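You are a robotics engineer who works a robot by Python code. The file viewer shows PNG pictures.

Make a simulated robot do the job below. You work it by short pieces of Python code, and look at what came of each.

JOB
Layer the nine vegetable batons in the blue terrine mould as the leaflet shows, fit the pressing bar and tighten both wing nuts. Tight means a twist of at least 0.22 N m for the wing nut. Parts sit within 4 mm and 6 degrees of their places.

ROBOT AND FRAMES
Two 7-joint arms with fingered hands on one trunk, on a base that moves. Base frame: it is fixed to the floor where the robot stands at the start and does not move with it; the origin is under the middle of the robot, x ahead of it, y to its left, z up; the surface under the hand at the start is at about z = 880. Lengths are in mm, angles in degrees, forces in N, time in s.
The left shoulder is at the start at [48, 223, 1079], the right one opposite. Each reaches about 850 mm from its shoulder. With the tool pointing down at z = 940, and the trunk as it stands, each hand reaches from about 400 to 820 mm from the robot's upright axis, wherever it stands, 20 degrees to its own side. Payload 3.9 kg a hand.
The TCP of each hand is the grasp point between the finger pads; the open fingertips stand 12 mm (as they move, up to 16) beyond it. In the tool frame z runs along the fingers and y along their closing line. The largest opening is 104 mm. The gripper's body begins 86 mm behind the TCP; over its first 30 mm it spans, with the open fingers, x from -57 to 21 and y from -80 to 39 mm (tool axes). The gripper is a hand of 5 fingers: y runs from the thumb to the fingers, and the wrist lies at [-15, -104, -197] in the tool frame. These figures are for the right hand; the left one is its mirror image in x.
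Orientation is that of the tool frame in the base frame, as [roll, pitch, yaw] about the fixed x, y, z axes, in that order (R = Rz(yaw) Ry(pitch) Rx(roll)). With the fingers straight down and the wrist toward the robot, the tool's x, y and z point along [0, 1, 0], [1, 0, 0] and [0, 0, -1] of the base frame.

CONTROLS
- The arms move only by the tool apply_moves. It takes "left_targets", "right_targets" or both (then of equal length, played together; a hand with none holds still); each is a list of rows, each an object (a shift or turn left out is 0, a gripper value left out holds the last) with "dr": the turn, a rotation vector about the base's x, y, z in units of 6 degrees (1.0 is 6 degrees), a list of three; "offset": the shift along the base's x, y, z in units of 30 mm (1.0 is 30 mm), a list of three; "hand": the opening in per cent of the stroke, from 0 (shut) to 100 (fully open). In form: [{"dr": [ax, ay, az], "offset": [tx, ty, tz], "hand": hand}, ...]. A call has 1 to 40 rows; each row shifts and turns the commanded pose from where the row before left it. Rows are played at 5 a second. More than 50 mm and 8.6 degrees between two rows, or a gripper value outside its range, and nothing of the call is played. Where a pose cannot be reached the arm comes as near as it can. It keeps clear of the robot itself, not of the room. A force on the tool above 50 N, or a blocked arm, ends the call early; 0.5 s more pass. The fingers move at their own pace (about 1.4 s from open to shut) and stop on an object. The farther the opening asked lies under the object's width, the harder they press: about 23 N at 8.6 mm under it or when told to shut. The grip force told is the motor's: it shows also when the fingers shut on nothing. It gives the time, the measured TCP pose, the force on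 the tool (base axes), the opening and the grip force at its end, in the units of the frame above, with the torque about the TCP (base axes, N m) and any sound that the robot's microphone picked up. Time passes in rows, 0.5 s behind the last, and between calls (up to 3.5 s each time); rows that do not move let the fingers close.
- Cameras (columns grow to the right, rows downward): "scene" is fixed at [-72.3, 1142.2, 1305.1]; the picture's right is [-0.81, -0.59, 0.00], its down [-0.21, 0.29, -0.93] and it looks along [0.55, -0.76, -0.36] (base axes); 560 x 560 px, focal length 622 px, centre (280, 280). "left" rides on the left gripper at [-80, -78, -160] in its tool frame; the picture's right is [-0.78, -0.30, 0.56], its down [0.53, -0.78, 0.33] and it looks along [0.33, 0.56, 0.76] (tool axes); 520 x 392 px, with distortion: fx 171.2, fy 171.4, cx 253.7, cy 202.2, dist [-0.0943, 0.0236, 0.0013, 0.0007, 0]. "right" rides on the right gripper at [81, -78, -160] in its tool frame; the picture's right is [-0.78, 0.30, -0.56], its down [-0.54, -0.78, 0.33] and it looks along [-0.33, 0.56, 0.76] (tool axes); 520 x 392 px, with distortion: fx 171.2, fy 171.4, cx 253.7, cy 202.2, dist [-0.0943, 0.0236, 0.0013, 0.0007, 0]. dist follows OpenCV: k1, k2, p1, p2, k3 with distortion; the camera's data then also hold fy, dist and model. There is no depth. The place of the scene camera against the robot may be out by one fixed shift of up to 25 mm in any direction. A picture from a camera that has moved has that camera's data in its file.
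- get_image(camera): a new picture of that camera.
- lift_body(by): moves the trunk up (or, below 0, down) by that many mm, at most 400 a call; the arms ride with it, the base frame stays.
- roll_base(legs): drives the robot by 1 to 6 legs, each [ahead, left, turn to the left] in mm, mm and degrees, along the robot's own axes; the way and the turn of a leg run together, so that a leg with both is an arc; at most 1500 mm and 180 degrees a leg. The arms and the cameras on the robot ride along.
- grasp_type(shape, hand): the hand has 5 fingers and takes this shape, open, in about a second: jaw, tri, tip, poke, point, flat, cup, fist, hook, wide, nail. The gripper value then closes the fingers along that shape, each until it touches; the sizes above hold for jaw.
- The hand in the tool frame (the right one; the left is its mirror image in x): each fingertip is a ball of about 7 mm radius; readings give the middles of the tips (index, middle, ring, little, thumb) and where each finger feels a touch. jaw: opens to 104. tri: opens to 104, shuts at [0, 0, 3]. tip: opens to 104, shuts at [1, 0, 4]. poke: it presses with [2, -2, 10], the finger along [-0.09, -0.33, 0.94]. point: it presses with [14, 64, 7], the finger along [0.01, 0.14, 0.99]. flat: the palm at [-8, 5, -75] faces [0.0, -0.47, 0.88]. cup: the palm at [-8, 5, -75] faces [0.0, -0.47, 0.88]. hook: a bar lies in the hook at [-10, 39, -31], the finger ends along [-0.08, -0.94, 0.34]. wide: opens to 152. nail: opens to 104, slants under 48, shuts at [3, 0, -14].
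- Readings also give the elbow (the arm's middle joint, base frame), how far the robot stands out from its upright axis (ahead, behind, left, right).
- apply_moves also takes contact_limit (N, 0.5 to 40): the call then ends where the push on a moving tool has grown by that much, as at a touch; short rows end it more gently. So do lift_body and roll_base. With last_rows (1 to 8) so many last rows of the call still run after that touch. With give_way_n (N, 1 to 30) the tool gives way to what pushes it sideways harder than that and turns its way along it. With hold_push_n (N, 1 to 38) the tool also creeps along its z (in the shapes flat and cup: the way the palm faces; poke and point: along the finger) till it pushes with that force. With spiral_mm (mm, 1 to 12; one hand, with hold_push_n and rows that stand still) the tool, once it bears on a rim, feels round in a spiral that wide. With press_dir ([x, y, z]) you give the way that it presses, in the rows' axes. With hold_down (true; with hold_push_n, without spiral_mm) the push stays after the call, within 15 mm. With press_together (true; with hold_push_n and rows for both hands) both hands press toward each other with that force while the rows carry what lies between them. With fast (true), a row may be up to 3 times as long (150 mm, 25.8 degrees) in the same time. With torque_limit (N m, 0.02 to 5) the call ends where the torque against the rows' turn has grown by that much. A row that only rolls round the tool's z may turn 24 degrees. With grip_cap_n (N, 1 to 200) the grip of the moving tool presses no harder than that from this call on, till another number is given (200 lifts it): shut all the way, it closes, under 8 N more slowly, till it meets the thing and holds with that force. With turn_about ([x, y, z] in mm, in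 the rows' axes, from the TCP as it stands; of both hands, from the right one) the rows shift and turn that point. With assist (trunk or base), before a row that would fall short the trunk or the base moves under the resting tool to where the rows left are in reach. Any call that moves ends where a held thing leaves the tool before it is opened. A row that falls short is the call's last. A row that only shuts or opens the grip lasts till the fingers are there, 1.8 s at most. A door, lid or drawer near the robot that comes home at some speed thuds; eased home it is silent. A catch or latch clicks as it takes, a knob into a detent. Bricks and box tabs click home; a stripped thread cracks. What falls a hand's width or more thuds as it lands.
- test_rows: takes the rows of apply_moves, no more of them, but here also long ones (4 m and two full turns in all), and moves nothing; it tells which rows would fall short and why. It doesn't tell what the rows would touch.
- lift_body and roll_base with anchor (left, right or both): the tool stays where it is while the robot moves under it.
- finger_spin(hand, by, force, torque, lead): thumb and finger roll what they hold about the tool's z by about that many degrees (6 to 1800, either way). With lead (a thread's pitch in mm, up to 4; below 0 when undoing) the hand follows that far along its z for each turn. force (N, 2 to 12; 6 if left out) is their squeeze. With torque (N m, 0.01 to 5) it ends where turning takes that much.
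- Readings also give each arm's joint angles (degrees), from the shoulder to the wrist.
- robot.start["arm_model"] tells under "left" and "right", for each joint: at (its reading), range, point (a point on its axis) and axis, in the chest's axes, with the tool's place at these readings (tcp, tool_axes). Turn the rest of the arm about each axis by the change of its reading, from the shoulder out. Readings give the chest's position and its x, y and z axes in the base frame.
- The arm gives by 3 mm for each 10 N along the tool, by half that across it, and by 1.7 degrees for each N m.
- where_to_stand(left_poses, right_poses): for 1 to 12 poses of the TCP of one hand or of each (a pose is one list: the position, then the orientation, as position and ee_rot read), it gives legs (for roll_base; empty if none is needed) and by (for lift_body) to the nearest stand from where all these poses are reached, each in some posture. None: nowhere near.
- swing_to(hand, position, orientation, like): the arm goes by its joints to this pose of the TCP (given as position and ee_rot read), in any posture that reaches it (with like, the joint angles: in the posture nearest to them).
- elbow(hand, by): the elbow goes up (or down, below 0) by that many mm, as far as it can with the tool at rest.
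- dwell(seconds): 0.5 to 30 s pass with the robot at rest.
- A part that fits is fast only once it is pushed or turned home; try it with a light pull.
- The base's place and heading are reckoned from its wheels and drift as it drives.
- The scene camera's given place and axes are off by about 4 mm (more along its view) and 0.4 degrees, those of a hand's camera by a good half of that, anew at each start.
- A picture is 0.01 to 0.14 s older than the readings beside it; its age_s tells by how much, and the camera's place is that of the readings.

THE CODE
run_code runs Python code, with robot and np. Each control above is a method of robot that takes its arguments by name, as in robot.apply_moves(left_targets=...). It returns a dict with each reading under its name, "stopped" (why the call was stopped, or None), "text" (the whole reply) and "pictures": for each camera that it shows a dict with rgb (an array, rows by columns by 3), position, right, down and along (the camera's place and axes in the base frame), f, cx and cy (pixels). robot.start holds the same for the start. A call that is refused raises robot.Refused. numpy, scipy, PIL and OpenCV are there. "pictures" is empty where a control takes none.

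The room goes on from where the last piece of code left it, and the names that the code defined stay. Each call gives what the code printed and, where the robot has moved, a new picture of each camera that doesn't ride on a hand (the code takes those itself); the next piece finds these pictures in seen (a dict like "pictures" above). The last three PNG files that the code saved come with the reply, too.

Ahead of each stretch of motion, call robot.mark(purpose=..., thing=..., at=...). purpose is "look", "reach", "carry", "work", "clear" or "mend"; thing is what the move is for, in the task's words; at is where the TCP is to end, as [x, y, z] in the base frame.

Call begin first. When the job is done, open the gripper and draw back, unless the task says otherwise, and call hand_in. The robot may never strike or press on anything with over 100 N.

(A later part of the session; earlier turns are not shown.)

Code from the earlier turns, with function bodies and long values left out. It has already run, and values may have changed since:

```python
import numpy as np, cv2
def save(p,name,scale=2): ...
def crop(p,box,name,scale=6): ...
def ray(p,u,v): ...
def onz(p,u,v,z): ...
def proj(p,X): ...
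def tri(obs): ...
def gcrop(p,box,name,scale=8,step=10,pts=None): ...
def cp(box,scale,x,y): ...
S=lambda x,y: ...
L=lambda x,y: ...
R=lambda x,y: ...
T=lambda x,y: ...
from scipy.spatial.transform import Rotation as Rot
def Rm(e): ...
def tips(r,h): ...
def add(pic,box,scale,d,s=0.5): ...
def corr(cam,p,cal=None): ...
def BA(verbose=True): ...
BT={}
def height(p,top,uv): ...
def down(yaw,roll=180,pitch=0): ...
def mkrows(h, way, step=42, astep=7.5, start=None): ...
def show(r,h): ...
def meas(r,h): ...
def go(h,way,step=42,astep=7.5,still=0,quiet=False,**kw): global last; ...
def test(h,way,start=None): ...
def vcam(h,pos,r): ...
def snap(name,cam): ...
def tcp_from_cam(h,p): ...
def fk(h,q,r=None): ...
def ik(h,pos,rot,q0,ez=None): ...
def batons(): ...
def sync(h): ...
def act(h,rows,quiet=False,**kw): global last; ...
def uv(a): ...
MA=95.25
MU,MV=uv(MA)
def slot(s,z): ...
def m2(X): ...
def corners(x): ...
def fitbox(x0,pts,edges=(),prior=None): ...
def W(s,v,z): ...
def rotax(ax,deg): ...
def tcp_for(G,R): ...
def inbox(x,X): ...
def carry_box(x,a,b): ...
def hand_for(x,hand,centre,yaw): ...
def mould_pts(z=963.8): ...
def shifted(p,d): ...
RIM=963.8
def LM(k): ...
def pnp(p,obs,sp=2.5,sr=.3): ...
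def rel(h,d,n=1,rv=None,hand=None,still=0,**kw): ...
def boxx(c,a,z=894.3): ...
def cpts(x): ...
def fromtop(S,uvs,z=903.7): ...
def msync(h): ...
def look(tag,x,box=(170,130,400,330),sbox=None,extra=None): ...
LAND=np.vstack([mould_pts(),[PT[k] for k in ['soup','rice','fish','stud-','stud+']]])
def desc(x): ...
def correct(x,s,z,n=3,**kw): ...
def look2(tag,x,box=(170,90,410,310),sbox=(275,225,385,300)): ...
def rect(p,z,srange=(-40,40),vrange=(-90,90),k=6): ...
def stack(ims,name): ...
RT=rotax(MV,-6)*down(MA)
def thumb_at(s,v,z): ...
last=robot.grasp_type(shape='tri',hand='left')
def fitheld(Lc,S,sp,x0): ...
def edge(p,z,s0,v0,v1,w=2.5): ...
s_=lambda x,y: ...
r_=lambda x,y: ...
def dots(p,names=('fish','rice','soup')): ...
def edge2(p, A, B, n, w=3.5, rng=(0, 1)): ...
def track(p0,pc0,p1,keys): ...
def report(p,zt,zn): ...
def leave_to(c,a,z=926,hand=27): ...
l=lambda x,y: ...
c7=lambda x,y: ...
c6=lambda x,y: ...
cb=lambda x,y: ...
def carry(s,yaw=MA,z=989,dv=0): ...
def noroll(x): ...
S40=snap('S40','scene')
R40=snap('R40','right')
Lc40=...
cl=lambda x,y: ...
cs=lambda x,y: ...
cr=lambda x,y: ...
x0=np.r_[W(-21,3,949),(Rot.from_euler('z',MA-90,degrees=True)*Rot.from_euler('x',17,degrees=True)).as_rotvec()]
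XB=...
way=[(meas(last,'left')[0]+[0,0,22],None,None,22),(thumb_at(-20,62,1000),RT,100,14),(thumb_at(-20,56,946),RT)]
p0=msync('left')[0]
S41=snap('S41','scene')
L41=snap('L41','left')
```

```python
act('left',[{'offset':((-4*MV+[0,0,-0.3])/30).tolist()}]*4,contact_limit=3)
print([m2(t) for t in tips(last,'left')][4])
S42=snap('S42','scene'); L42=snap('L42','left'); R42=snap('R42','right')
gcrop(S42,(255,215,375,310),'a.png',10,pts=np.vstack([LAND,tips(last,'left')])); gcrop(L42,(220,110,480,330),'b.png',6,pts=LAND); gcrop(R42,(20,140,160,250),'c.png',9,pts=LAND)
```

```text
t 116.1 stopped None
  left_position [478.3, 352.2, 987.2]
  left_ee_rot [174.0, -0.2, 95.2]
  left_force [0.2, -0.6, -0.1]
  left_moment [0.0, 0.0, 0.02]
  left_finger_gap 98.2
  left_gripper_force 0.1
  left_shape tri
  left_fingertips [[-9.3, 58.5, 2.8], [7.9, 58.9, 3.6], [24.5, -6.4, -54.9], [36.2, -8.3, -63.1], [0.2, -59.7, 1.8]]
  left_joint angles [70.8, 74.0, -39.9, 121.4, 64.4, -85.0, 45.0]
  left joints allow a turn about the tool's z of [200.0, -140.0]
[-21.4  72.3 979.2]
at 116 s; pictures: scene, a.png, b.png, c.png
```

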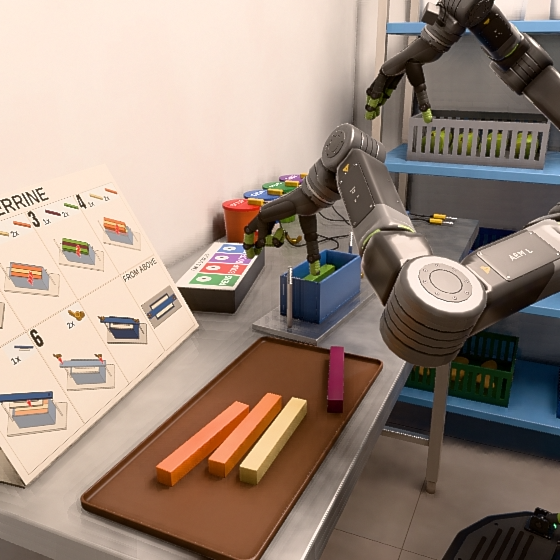

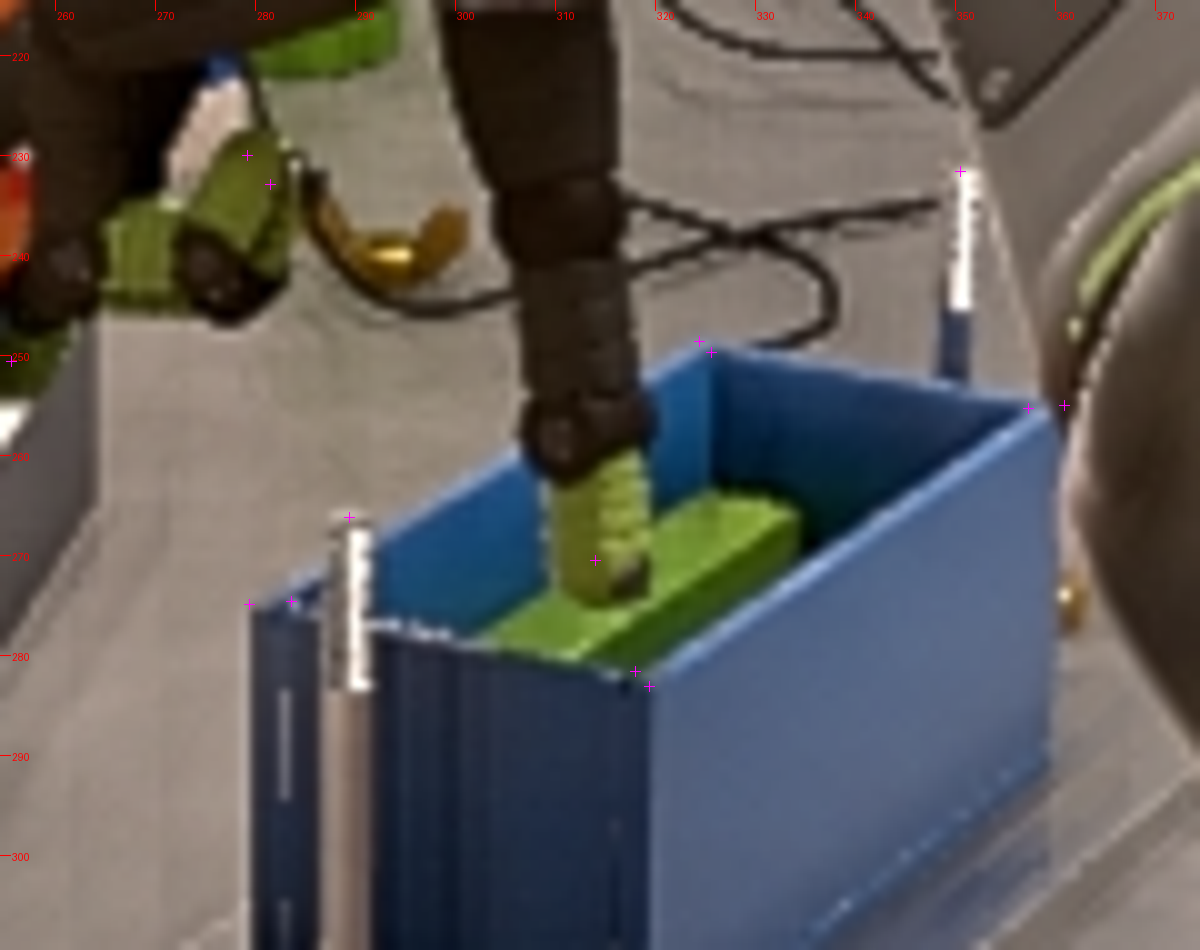

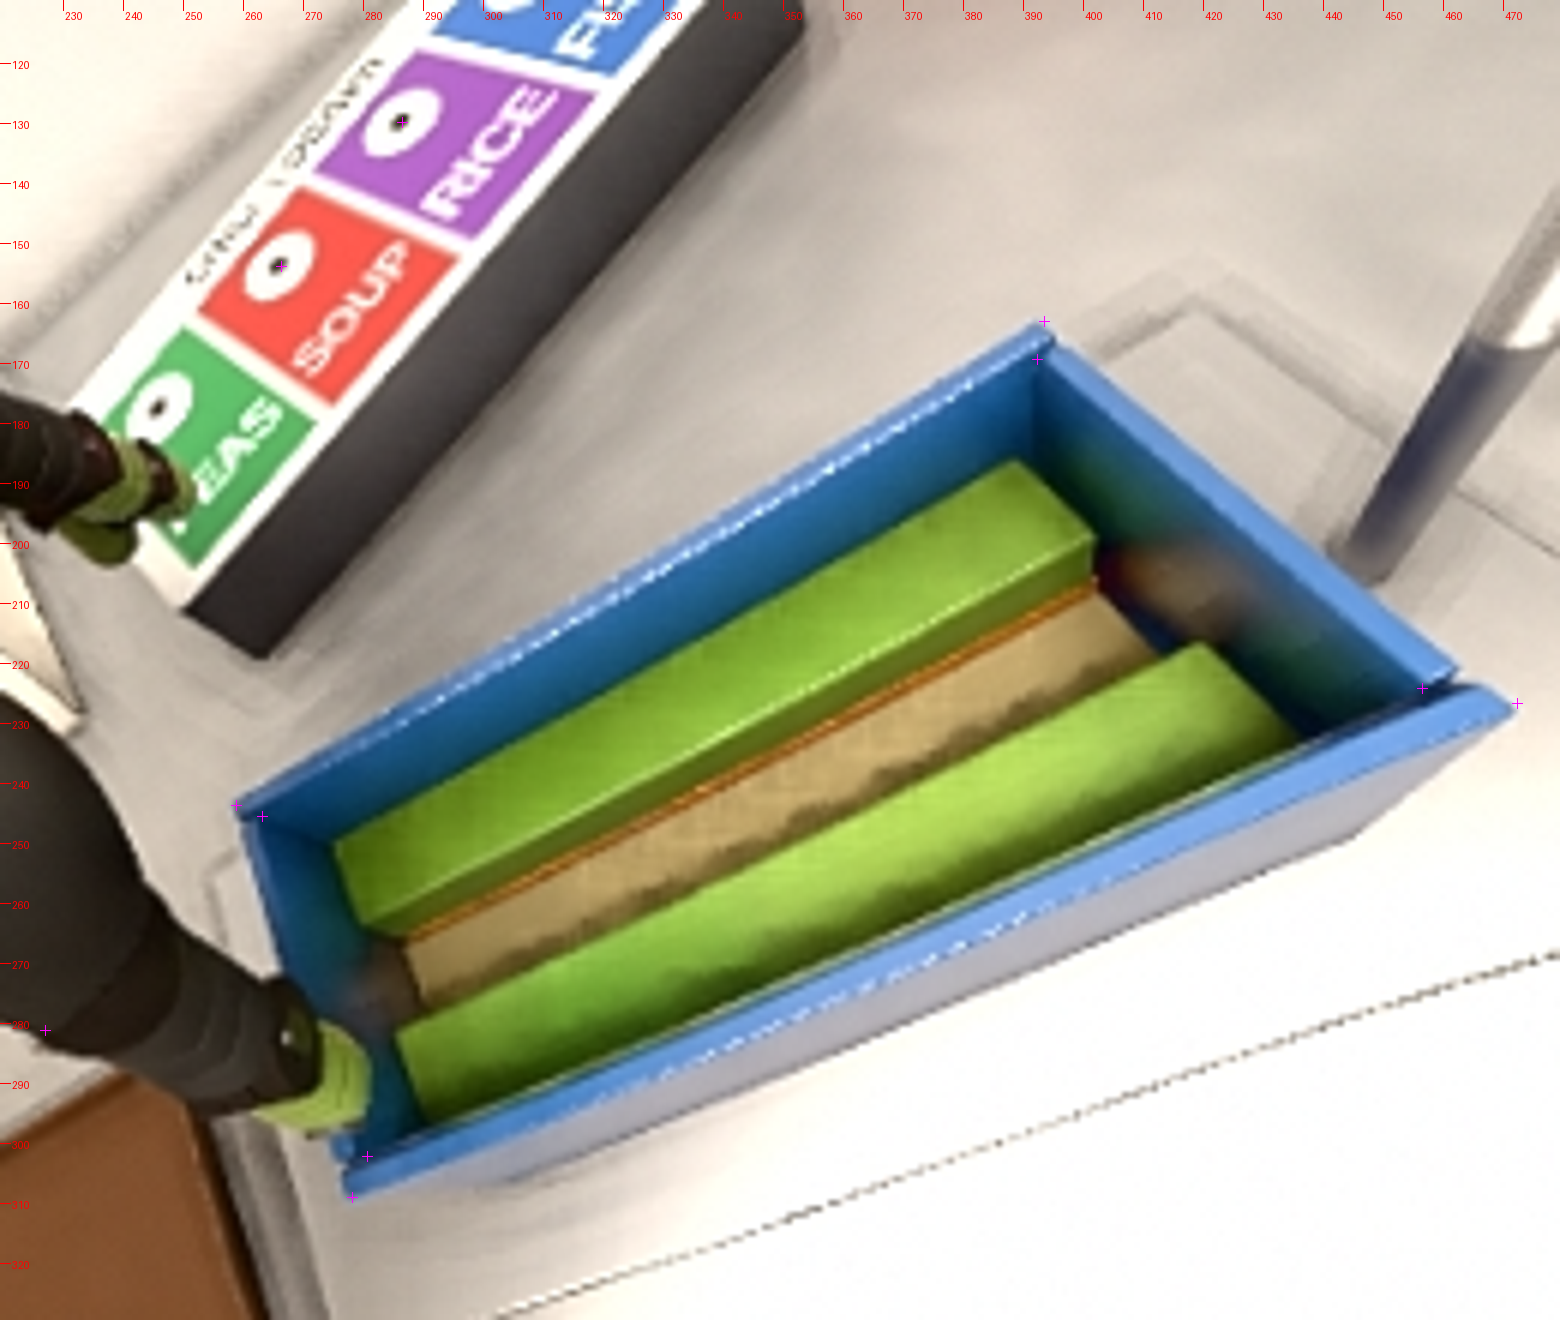

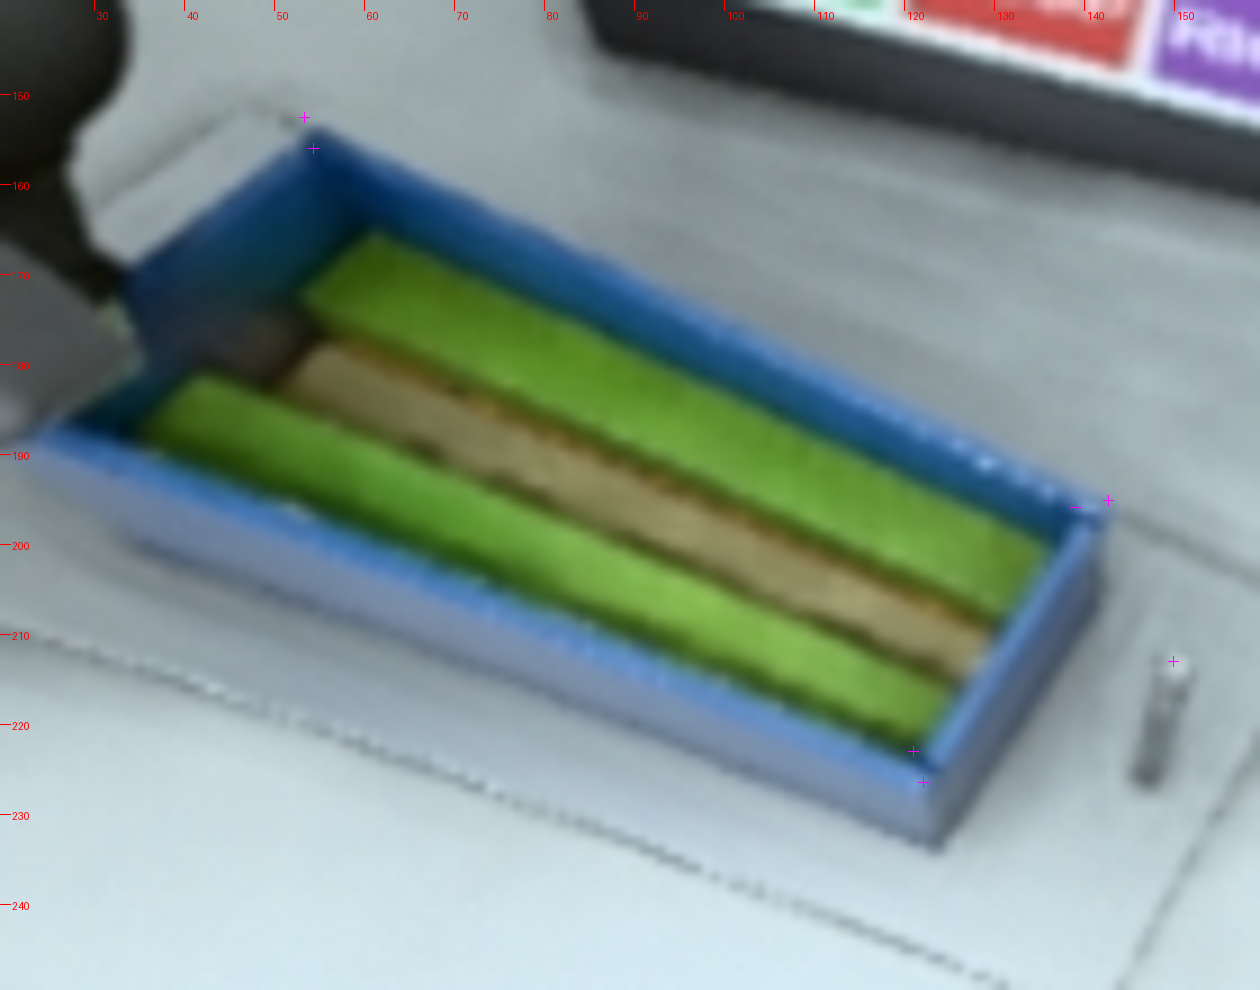

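```python
c6=lambda x,y: cp((220,110),6,x,y)
Lc42=pnp(L42,[((37,-83,RIM),c6(1038,320)),((-37,-83,RIM),c6(1517,710)),((-37,-83,891),c6(1352,838)),((-37,83,RIM),c6(345,1199)),((37,83,RIM),c6(234,803)),('rice',c6(401,122)),('soup',c6(279,266))])
stack([rect(Lc42,936),rect(R42,936)],'a.png')
for nm,p in (('L',Lc42),('R',R42)):
    print(nm,[ (edge(p,936,32,*r),edge(p,936,12,*r,w=1.5),edge(p,936,-10,*r)) for r in [(-65,-45),(-10,10),(45,65)]])
```

```text
pnp [-0.1 -1.3 -1.2] [ 0.1 -0.1  0.2] res [ 0.8  0.4 -0.1 -0.3 -0.2 -0.5 -0.1  0.1 -0.5  0.5  0.2 -0.1  0.2  0. ]
L [(31.75, 12.65, -9.6), (31.75, 12.45, -9.7), (31.65, 12.5, -9.65)]
R [(30.25, 10.55, -11.05), (30.15, 10.6, -11.05), (30.1, 10.55, -10.9)]
at 116 s; pictures: a.png
```

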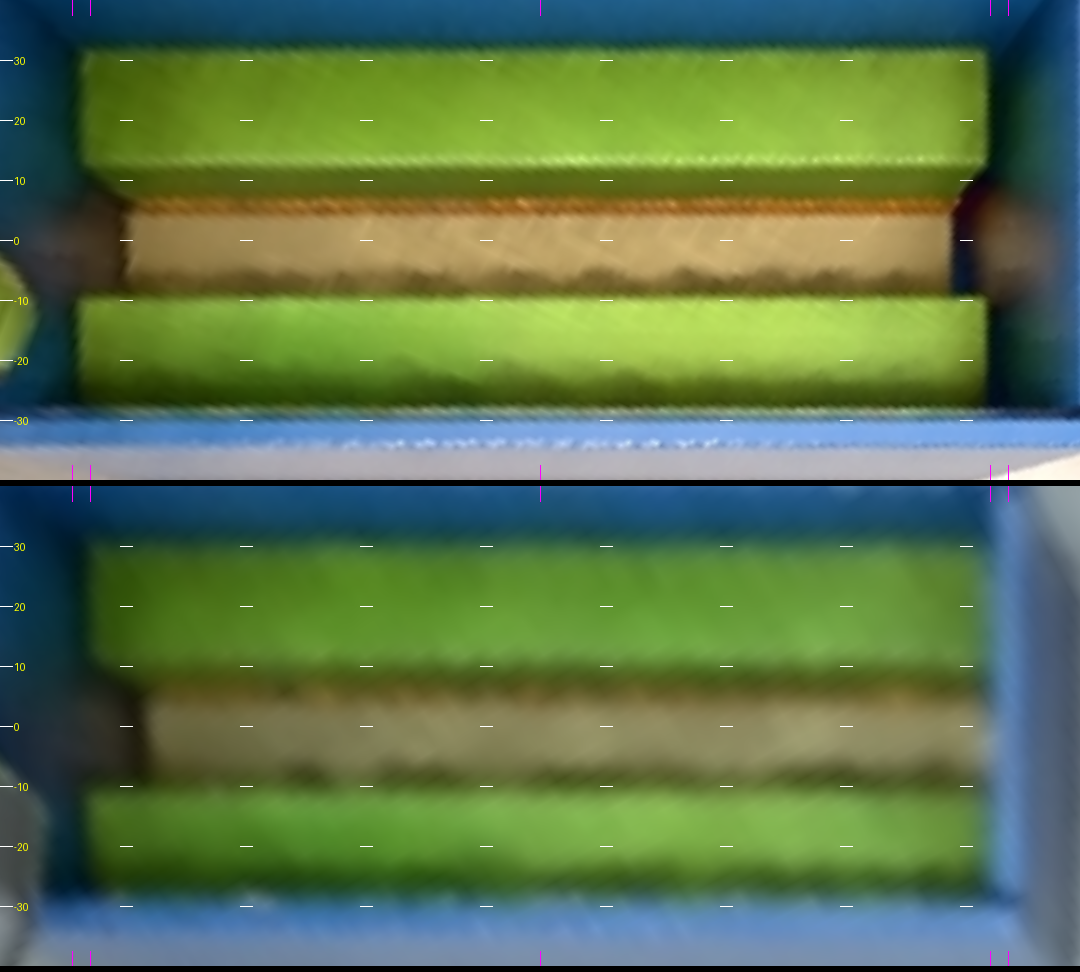

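```python
robot.mark(purpose='work',thing='green baton',at=thumb_at(-5,1,933).tolist())
msync('left')
go('left',[(thumb_at(-3,20,976),RT,None,28),(thumb_at(1,1,950),RT,None,17)],quiet=True)
t0=m2(tips(last,'left')[4]); print(t0)
d=W(1,1,933)-tips(last,'left')[4]
act('left',[{'offset':(np.array([d[0],d[1],d[2]/2])/30).tolist()},{'offset':[0,0,d[2]/60]}]+[{'offset':(-3*MU/30).tolist()}]*3,contact_limit=2.5)
print(m2(tips(last,'left')[4]))
L43=snap('L43','left'); R43=snap('R43','right')
gcrop(L43,(170,140,440,390),'a.png',6,pts=LAND)
```

```text
[ -0.8  -1.3 949.7]
t 119.1 stopped None
  left_position [501.0, 283.1, 940.6]
  left_ee_rot [174.0, -0.2, 95.2]
  left_force [0.9, 0.9, -0.1]
  left_moment [0.03, 0.05, 0.01]
  left_finger_gap 97.9
  left_gripper_force 0.2
  left_shape tri
  left_fingertips [[-9.3, 58.5, 2.8], [7.9, 58.9, 3.6], [24.5, -6.4, -54.9], [36.2, -8.3, -63.1], [1.6, -57.1, 1.8]]
  left_touch [None, None, None, None, [-3.1, -65.7, 0.6]]
  left_joint angles [68.5, 61.8, -46.3, 123.1, 51.5, -88.2, 54.1]
  left joints allow a turn about the tool's z of [210.0, -120.0]
[ -2.6   2.8 932.8]
at 119 s; pictures: scene, a.png
```

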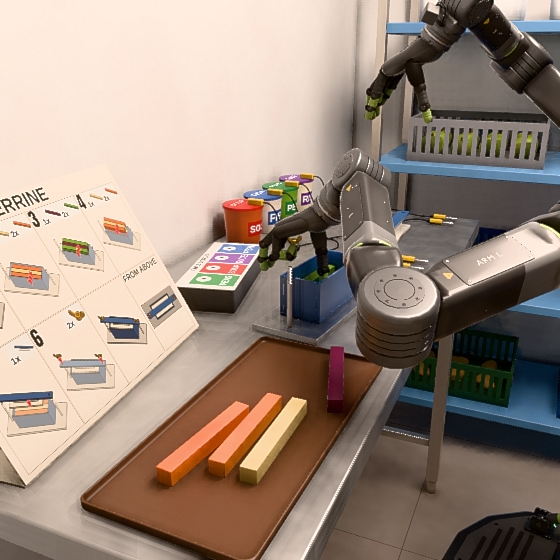

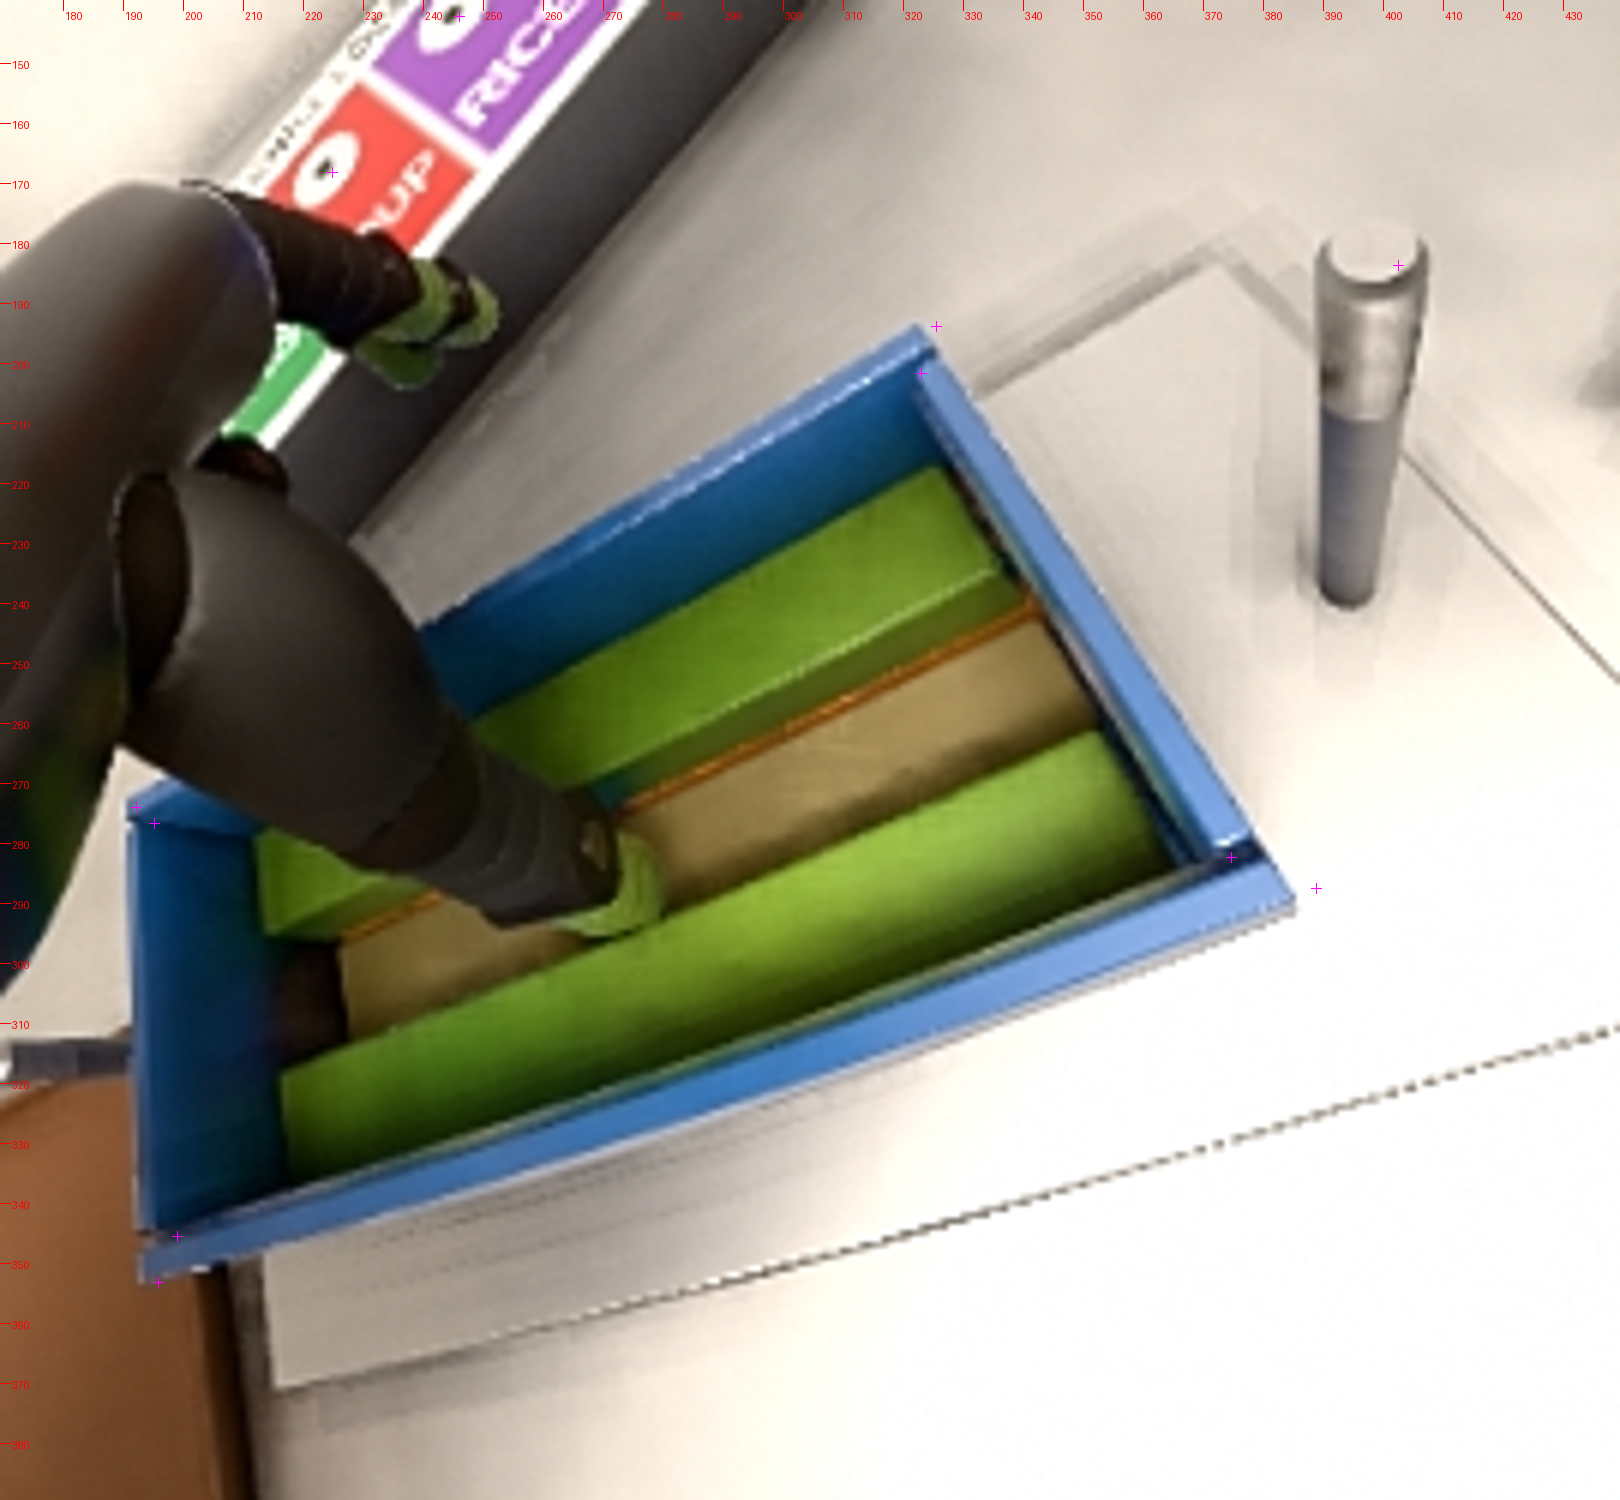

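```python
c6=lambda x,y: cp((170,140),6,x,y)
Lc43=pnp(L43,[((37,-83,RIM),c6(918,323)),((-37,-83,RIM),c6(1297,900)),((-37,83,RIM),c6(138,1283)),((37,83,RIM),c6(126,800)),('stud-',c6(1372,252)),('soup',c6(323,169))])
for nm,p in (('L',Lc43),('R',R43)):
    print(nm,[ (edge(p,936,32,*r),edge(p,936,-11,*r)) for r in [(-65,-45),(-35,-20),(60,72)]])
stack([rect(Lc43,936)],'a.png')
print(last['left_elbow'])
c,a=BT['p']; u2,v2=uv(a); p0=msync('left')[0]
way=[(p0+[3,0,22],None,None,22),(p0+[0,6,66],None,None,44),(W(-10,125,1036),down(106),28),([c[0]+25,c[1]-20,975],down(a)),([c[0],c[1],924],down(a),28,22)]
print(test('left',way+[([c[0],c[1],900],down(a))]))
```

```text
pnp [-0.5 -2.9 -3.6] [ 0.5 -0.1  0.2] res [-0.1 -0.3 -0.3 -1.  -0.  -0.1 -0.6  1.   0.6  0.6  0.4  0.1]
L [(31.3, -11.75), (31.3, -11.7), (29.5, -11.3)]
R [(30.3, -9.5), (30.3, -8.55), (34.45, -8.55)]
[201.9, 505.5, 1013.8]
every row is in reach
left fingertips at the last pose, as now bent (base frame): [[343.0, 513.0, 897.0], [335.0, 529.0, 896.0], [269.0, 511.0, 955.0], [263.0, 520.0, 962.0], [238.0, 464.0, 898.0]]
at 119 s; pictures: scene, a.png
```

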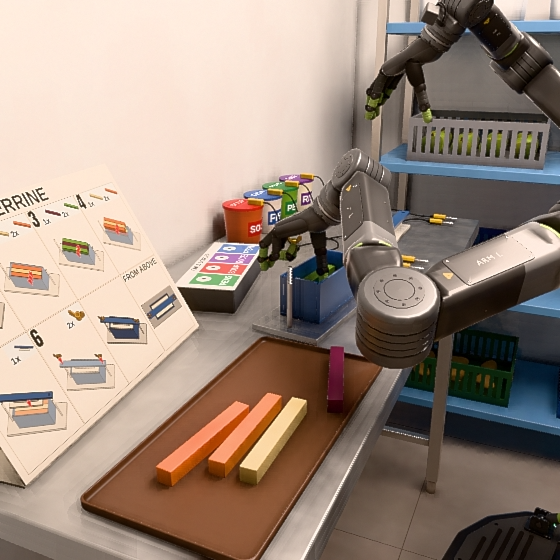

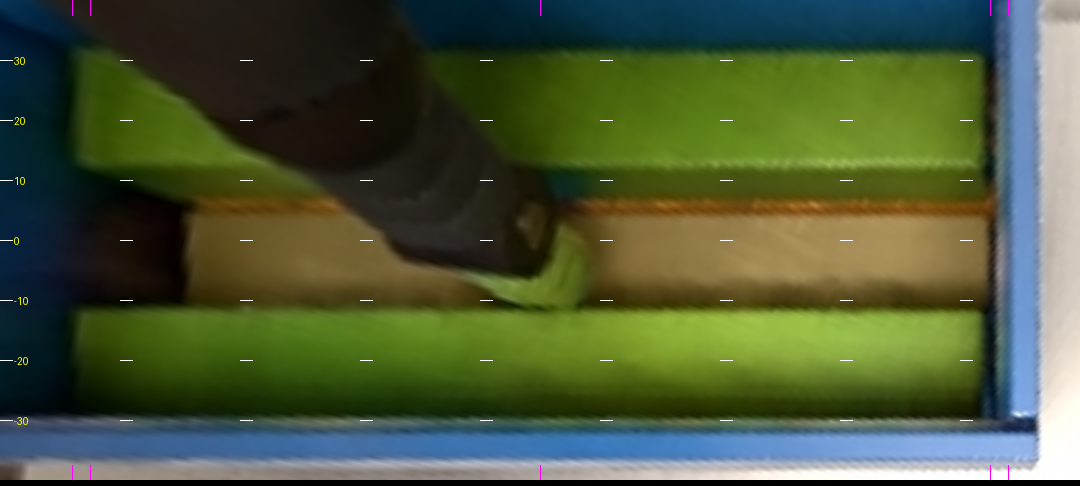

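```python
robot.mark(purpose='reach',thing='purple baton',at=[c[0],c[1],900])
way=[(p0+[5,0,14],None,None,15),(p0+[3,6,66],None,None,30),(W(-10,125,1036),down(106),28),([c[0]+25,c[1]-20,975],down(a)),([c[0],c[1],924],down(a),28,22)]
go('left',way,still=2)
L44,S44=look('44',boxx(c,a,894.5),box=(190,130,420,330))
print([np.round([(t-c)@u2,(t-c)@v2,t[2]],1) for t in tips(last,'left')[[0,1,4]]])
```

```text
t 123.5 stopped None
  left_position [289.5, 491.1, 925.4]
  left_ee_rot [180.0, 0.2, 120.1]
  left_force [0.8, 0.2, -0.3]
  left_mean force [0.27, 0.07, -0.05]
  left_moment [0.01, -0.04, 0.02]
  left_finger_gap 28.1
  left_gripper_force 0.1
  left_shape tri
  left_fingertips [[-9.3, 20.9, 3.4], [9.3, 22.3, 4.0], [24.5, -6.4, -54.9], [36.2, -8.3, -63.1], [0.1, -21.7, 3.2]]
  left_joint angles [74.3, 123.8, -67.0, 136.3, 71.8, -58.6, 54.4]
  left joints allow a turn about the tool's z of [150.0, -60.0]
  rows 16 cmd [288.9 492.  924. ] err [ 0.6 -0.9  1.4]
cam tcp [289.1 491.5 925.8] elbow [-104.3, 504.5, 1153.3]
sbox (np.int64(255), np.int64(296), np.int64(415), np.int64(436))
[array([ 21. , -10.3, 922. ]), array([ 22.3,   8.3, 921.4]), array([-21.7,  -1.1, 922.2])]
at 123 s; pictures: scene, a.png, b.png
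```

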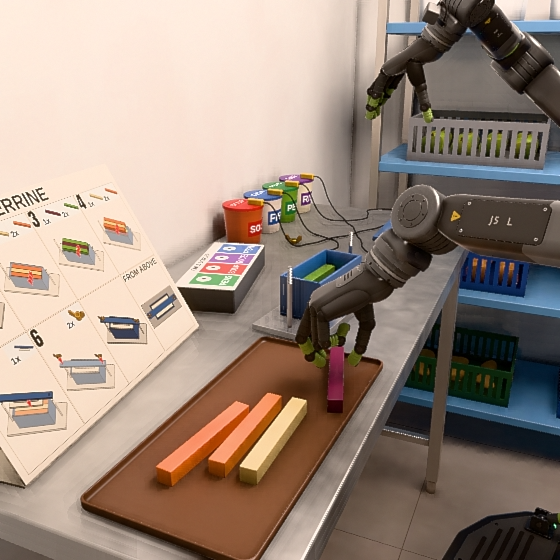

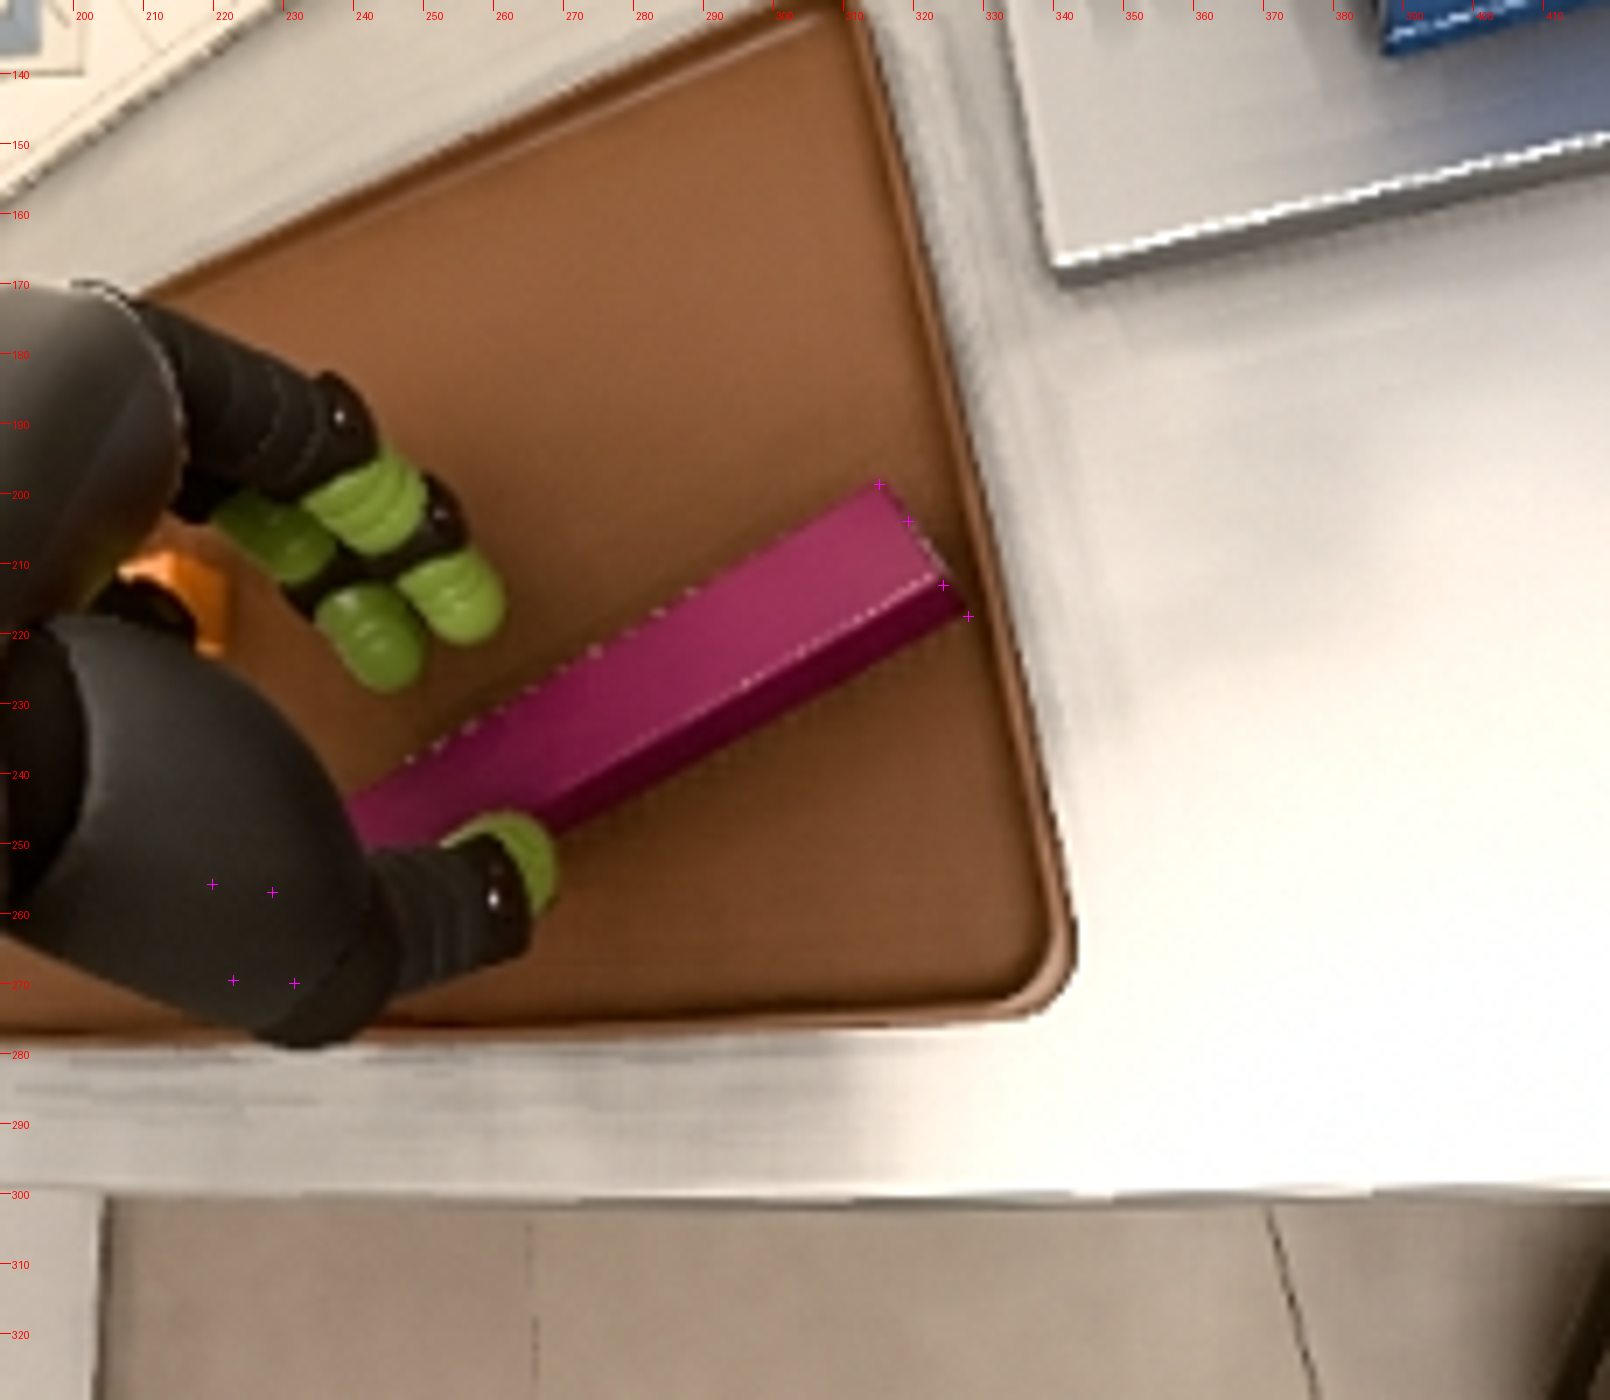

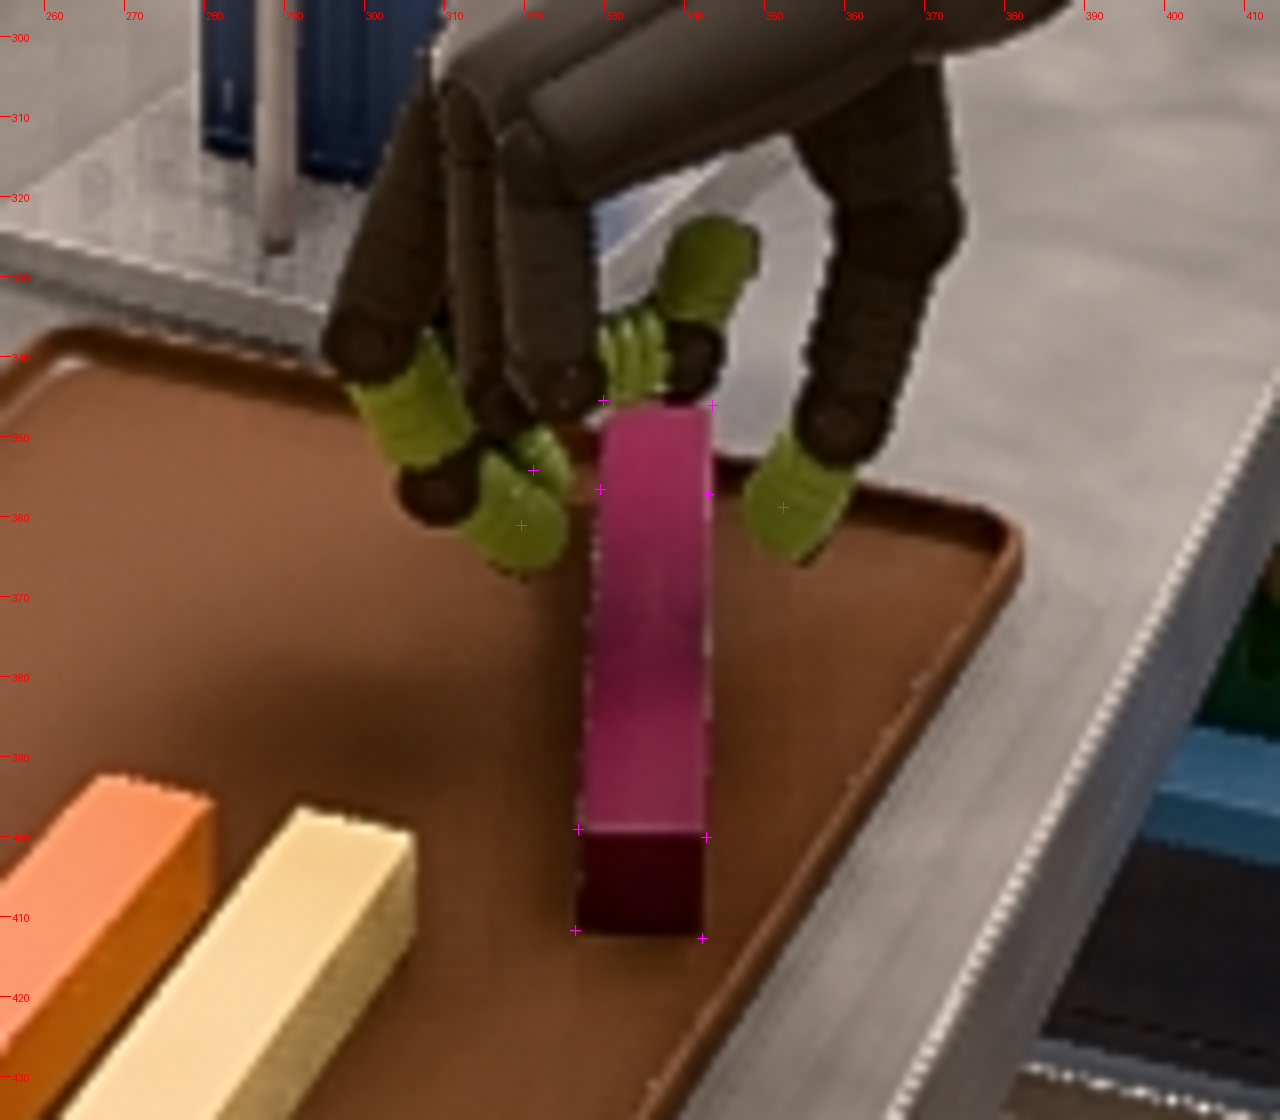

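```python
act('left',[{'offset':((0.5*v2+[0,0,-13])/30).tolist()},{'offset':[0,0,-8/30]},{'offset':[0,0,-4/30]}],contact_limit=3.5)
if last['stopped'] is None: act('left',[{'hand':0}],grip_cap_n=15)
L45,S45=look('45',boxx(c,a,894.5),box=(190,130,420,330))
```

```text
t 124.9 stopped None
  left_position [288.7, 492.6, 899.7]
  left_ee_rot [180.0, 0.2, 120.1]
  left_force [-0.4, 0.3, 1.0]
  left_moment [-0.02, -0.02, -0.02]
  left_finger_gap 28.1
  left_gripper_force 0.1
  left_shape tri
  left_fingertips [[-9.3, 20.9, 3.4], [9.3, 22.3, 4.0], [24.5, -6.4, -54.9], [36.2, -8.3, -63.1], [0.1, -21.7, 3.2]]
  left_joint angles [74.7, 123.5, -73.0, 136.8, 66.1, -55.4, 56.9]
  left joints allow a turn about the tool's z of [160.0, -70.0]
t 126.2 stopped None
  left_position [288.7, 492.5, 899.7]
  left_ee_rot [180.0, 0.2, 120.1]
  left_force [0.2, -0.8, 0.4]
  left_mean force [-0.01, 0.05, 0.37]
  left_moment [0.02, -0.03, -0.01]
  left_finger_gap 15.5
  left_gripper_force 14.9
  left_shape tri
  left_fingertips [[-8.4, 13.8, 4.2], [8.6, 14.0, 4.1], [24.9, -7.4, -60.0], [36.5, -7.1, -66.0], [0.4, -16.0, 2.8]]
  left_touch [[-8.2, 9.9, 4.2], [8.4, 8.8, 4.0], None, None, [0.1, -11.2, 3.3]]
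  left_joint angles [74.7, 123.5, -73.0, 136.9, 66.0, -55.4, 56.9]
  left joints allow a turn about the tool's z of [160.0, -70.0]
cam tcp [288.3 492.8 899.3] elbow [-102.4, 508.0, 1152.0]
sbox (np.int64(255), np.int64(296), np.int64(415), np.int64(436))
at 126 s; pictures: scene, a.png, b.png
```

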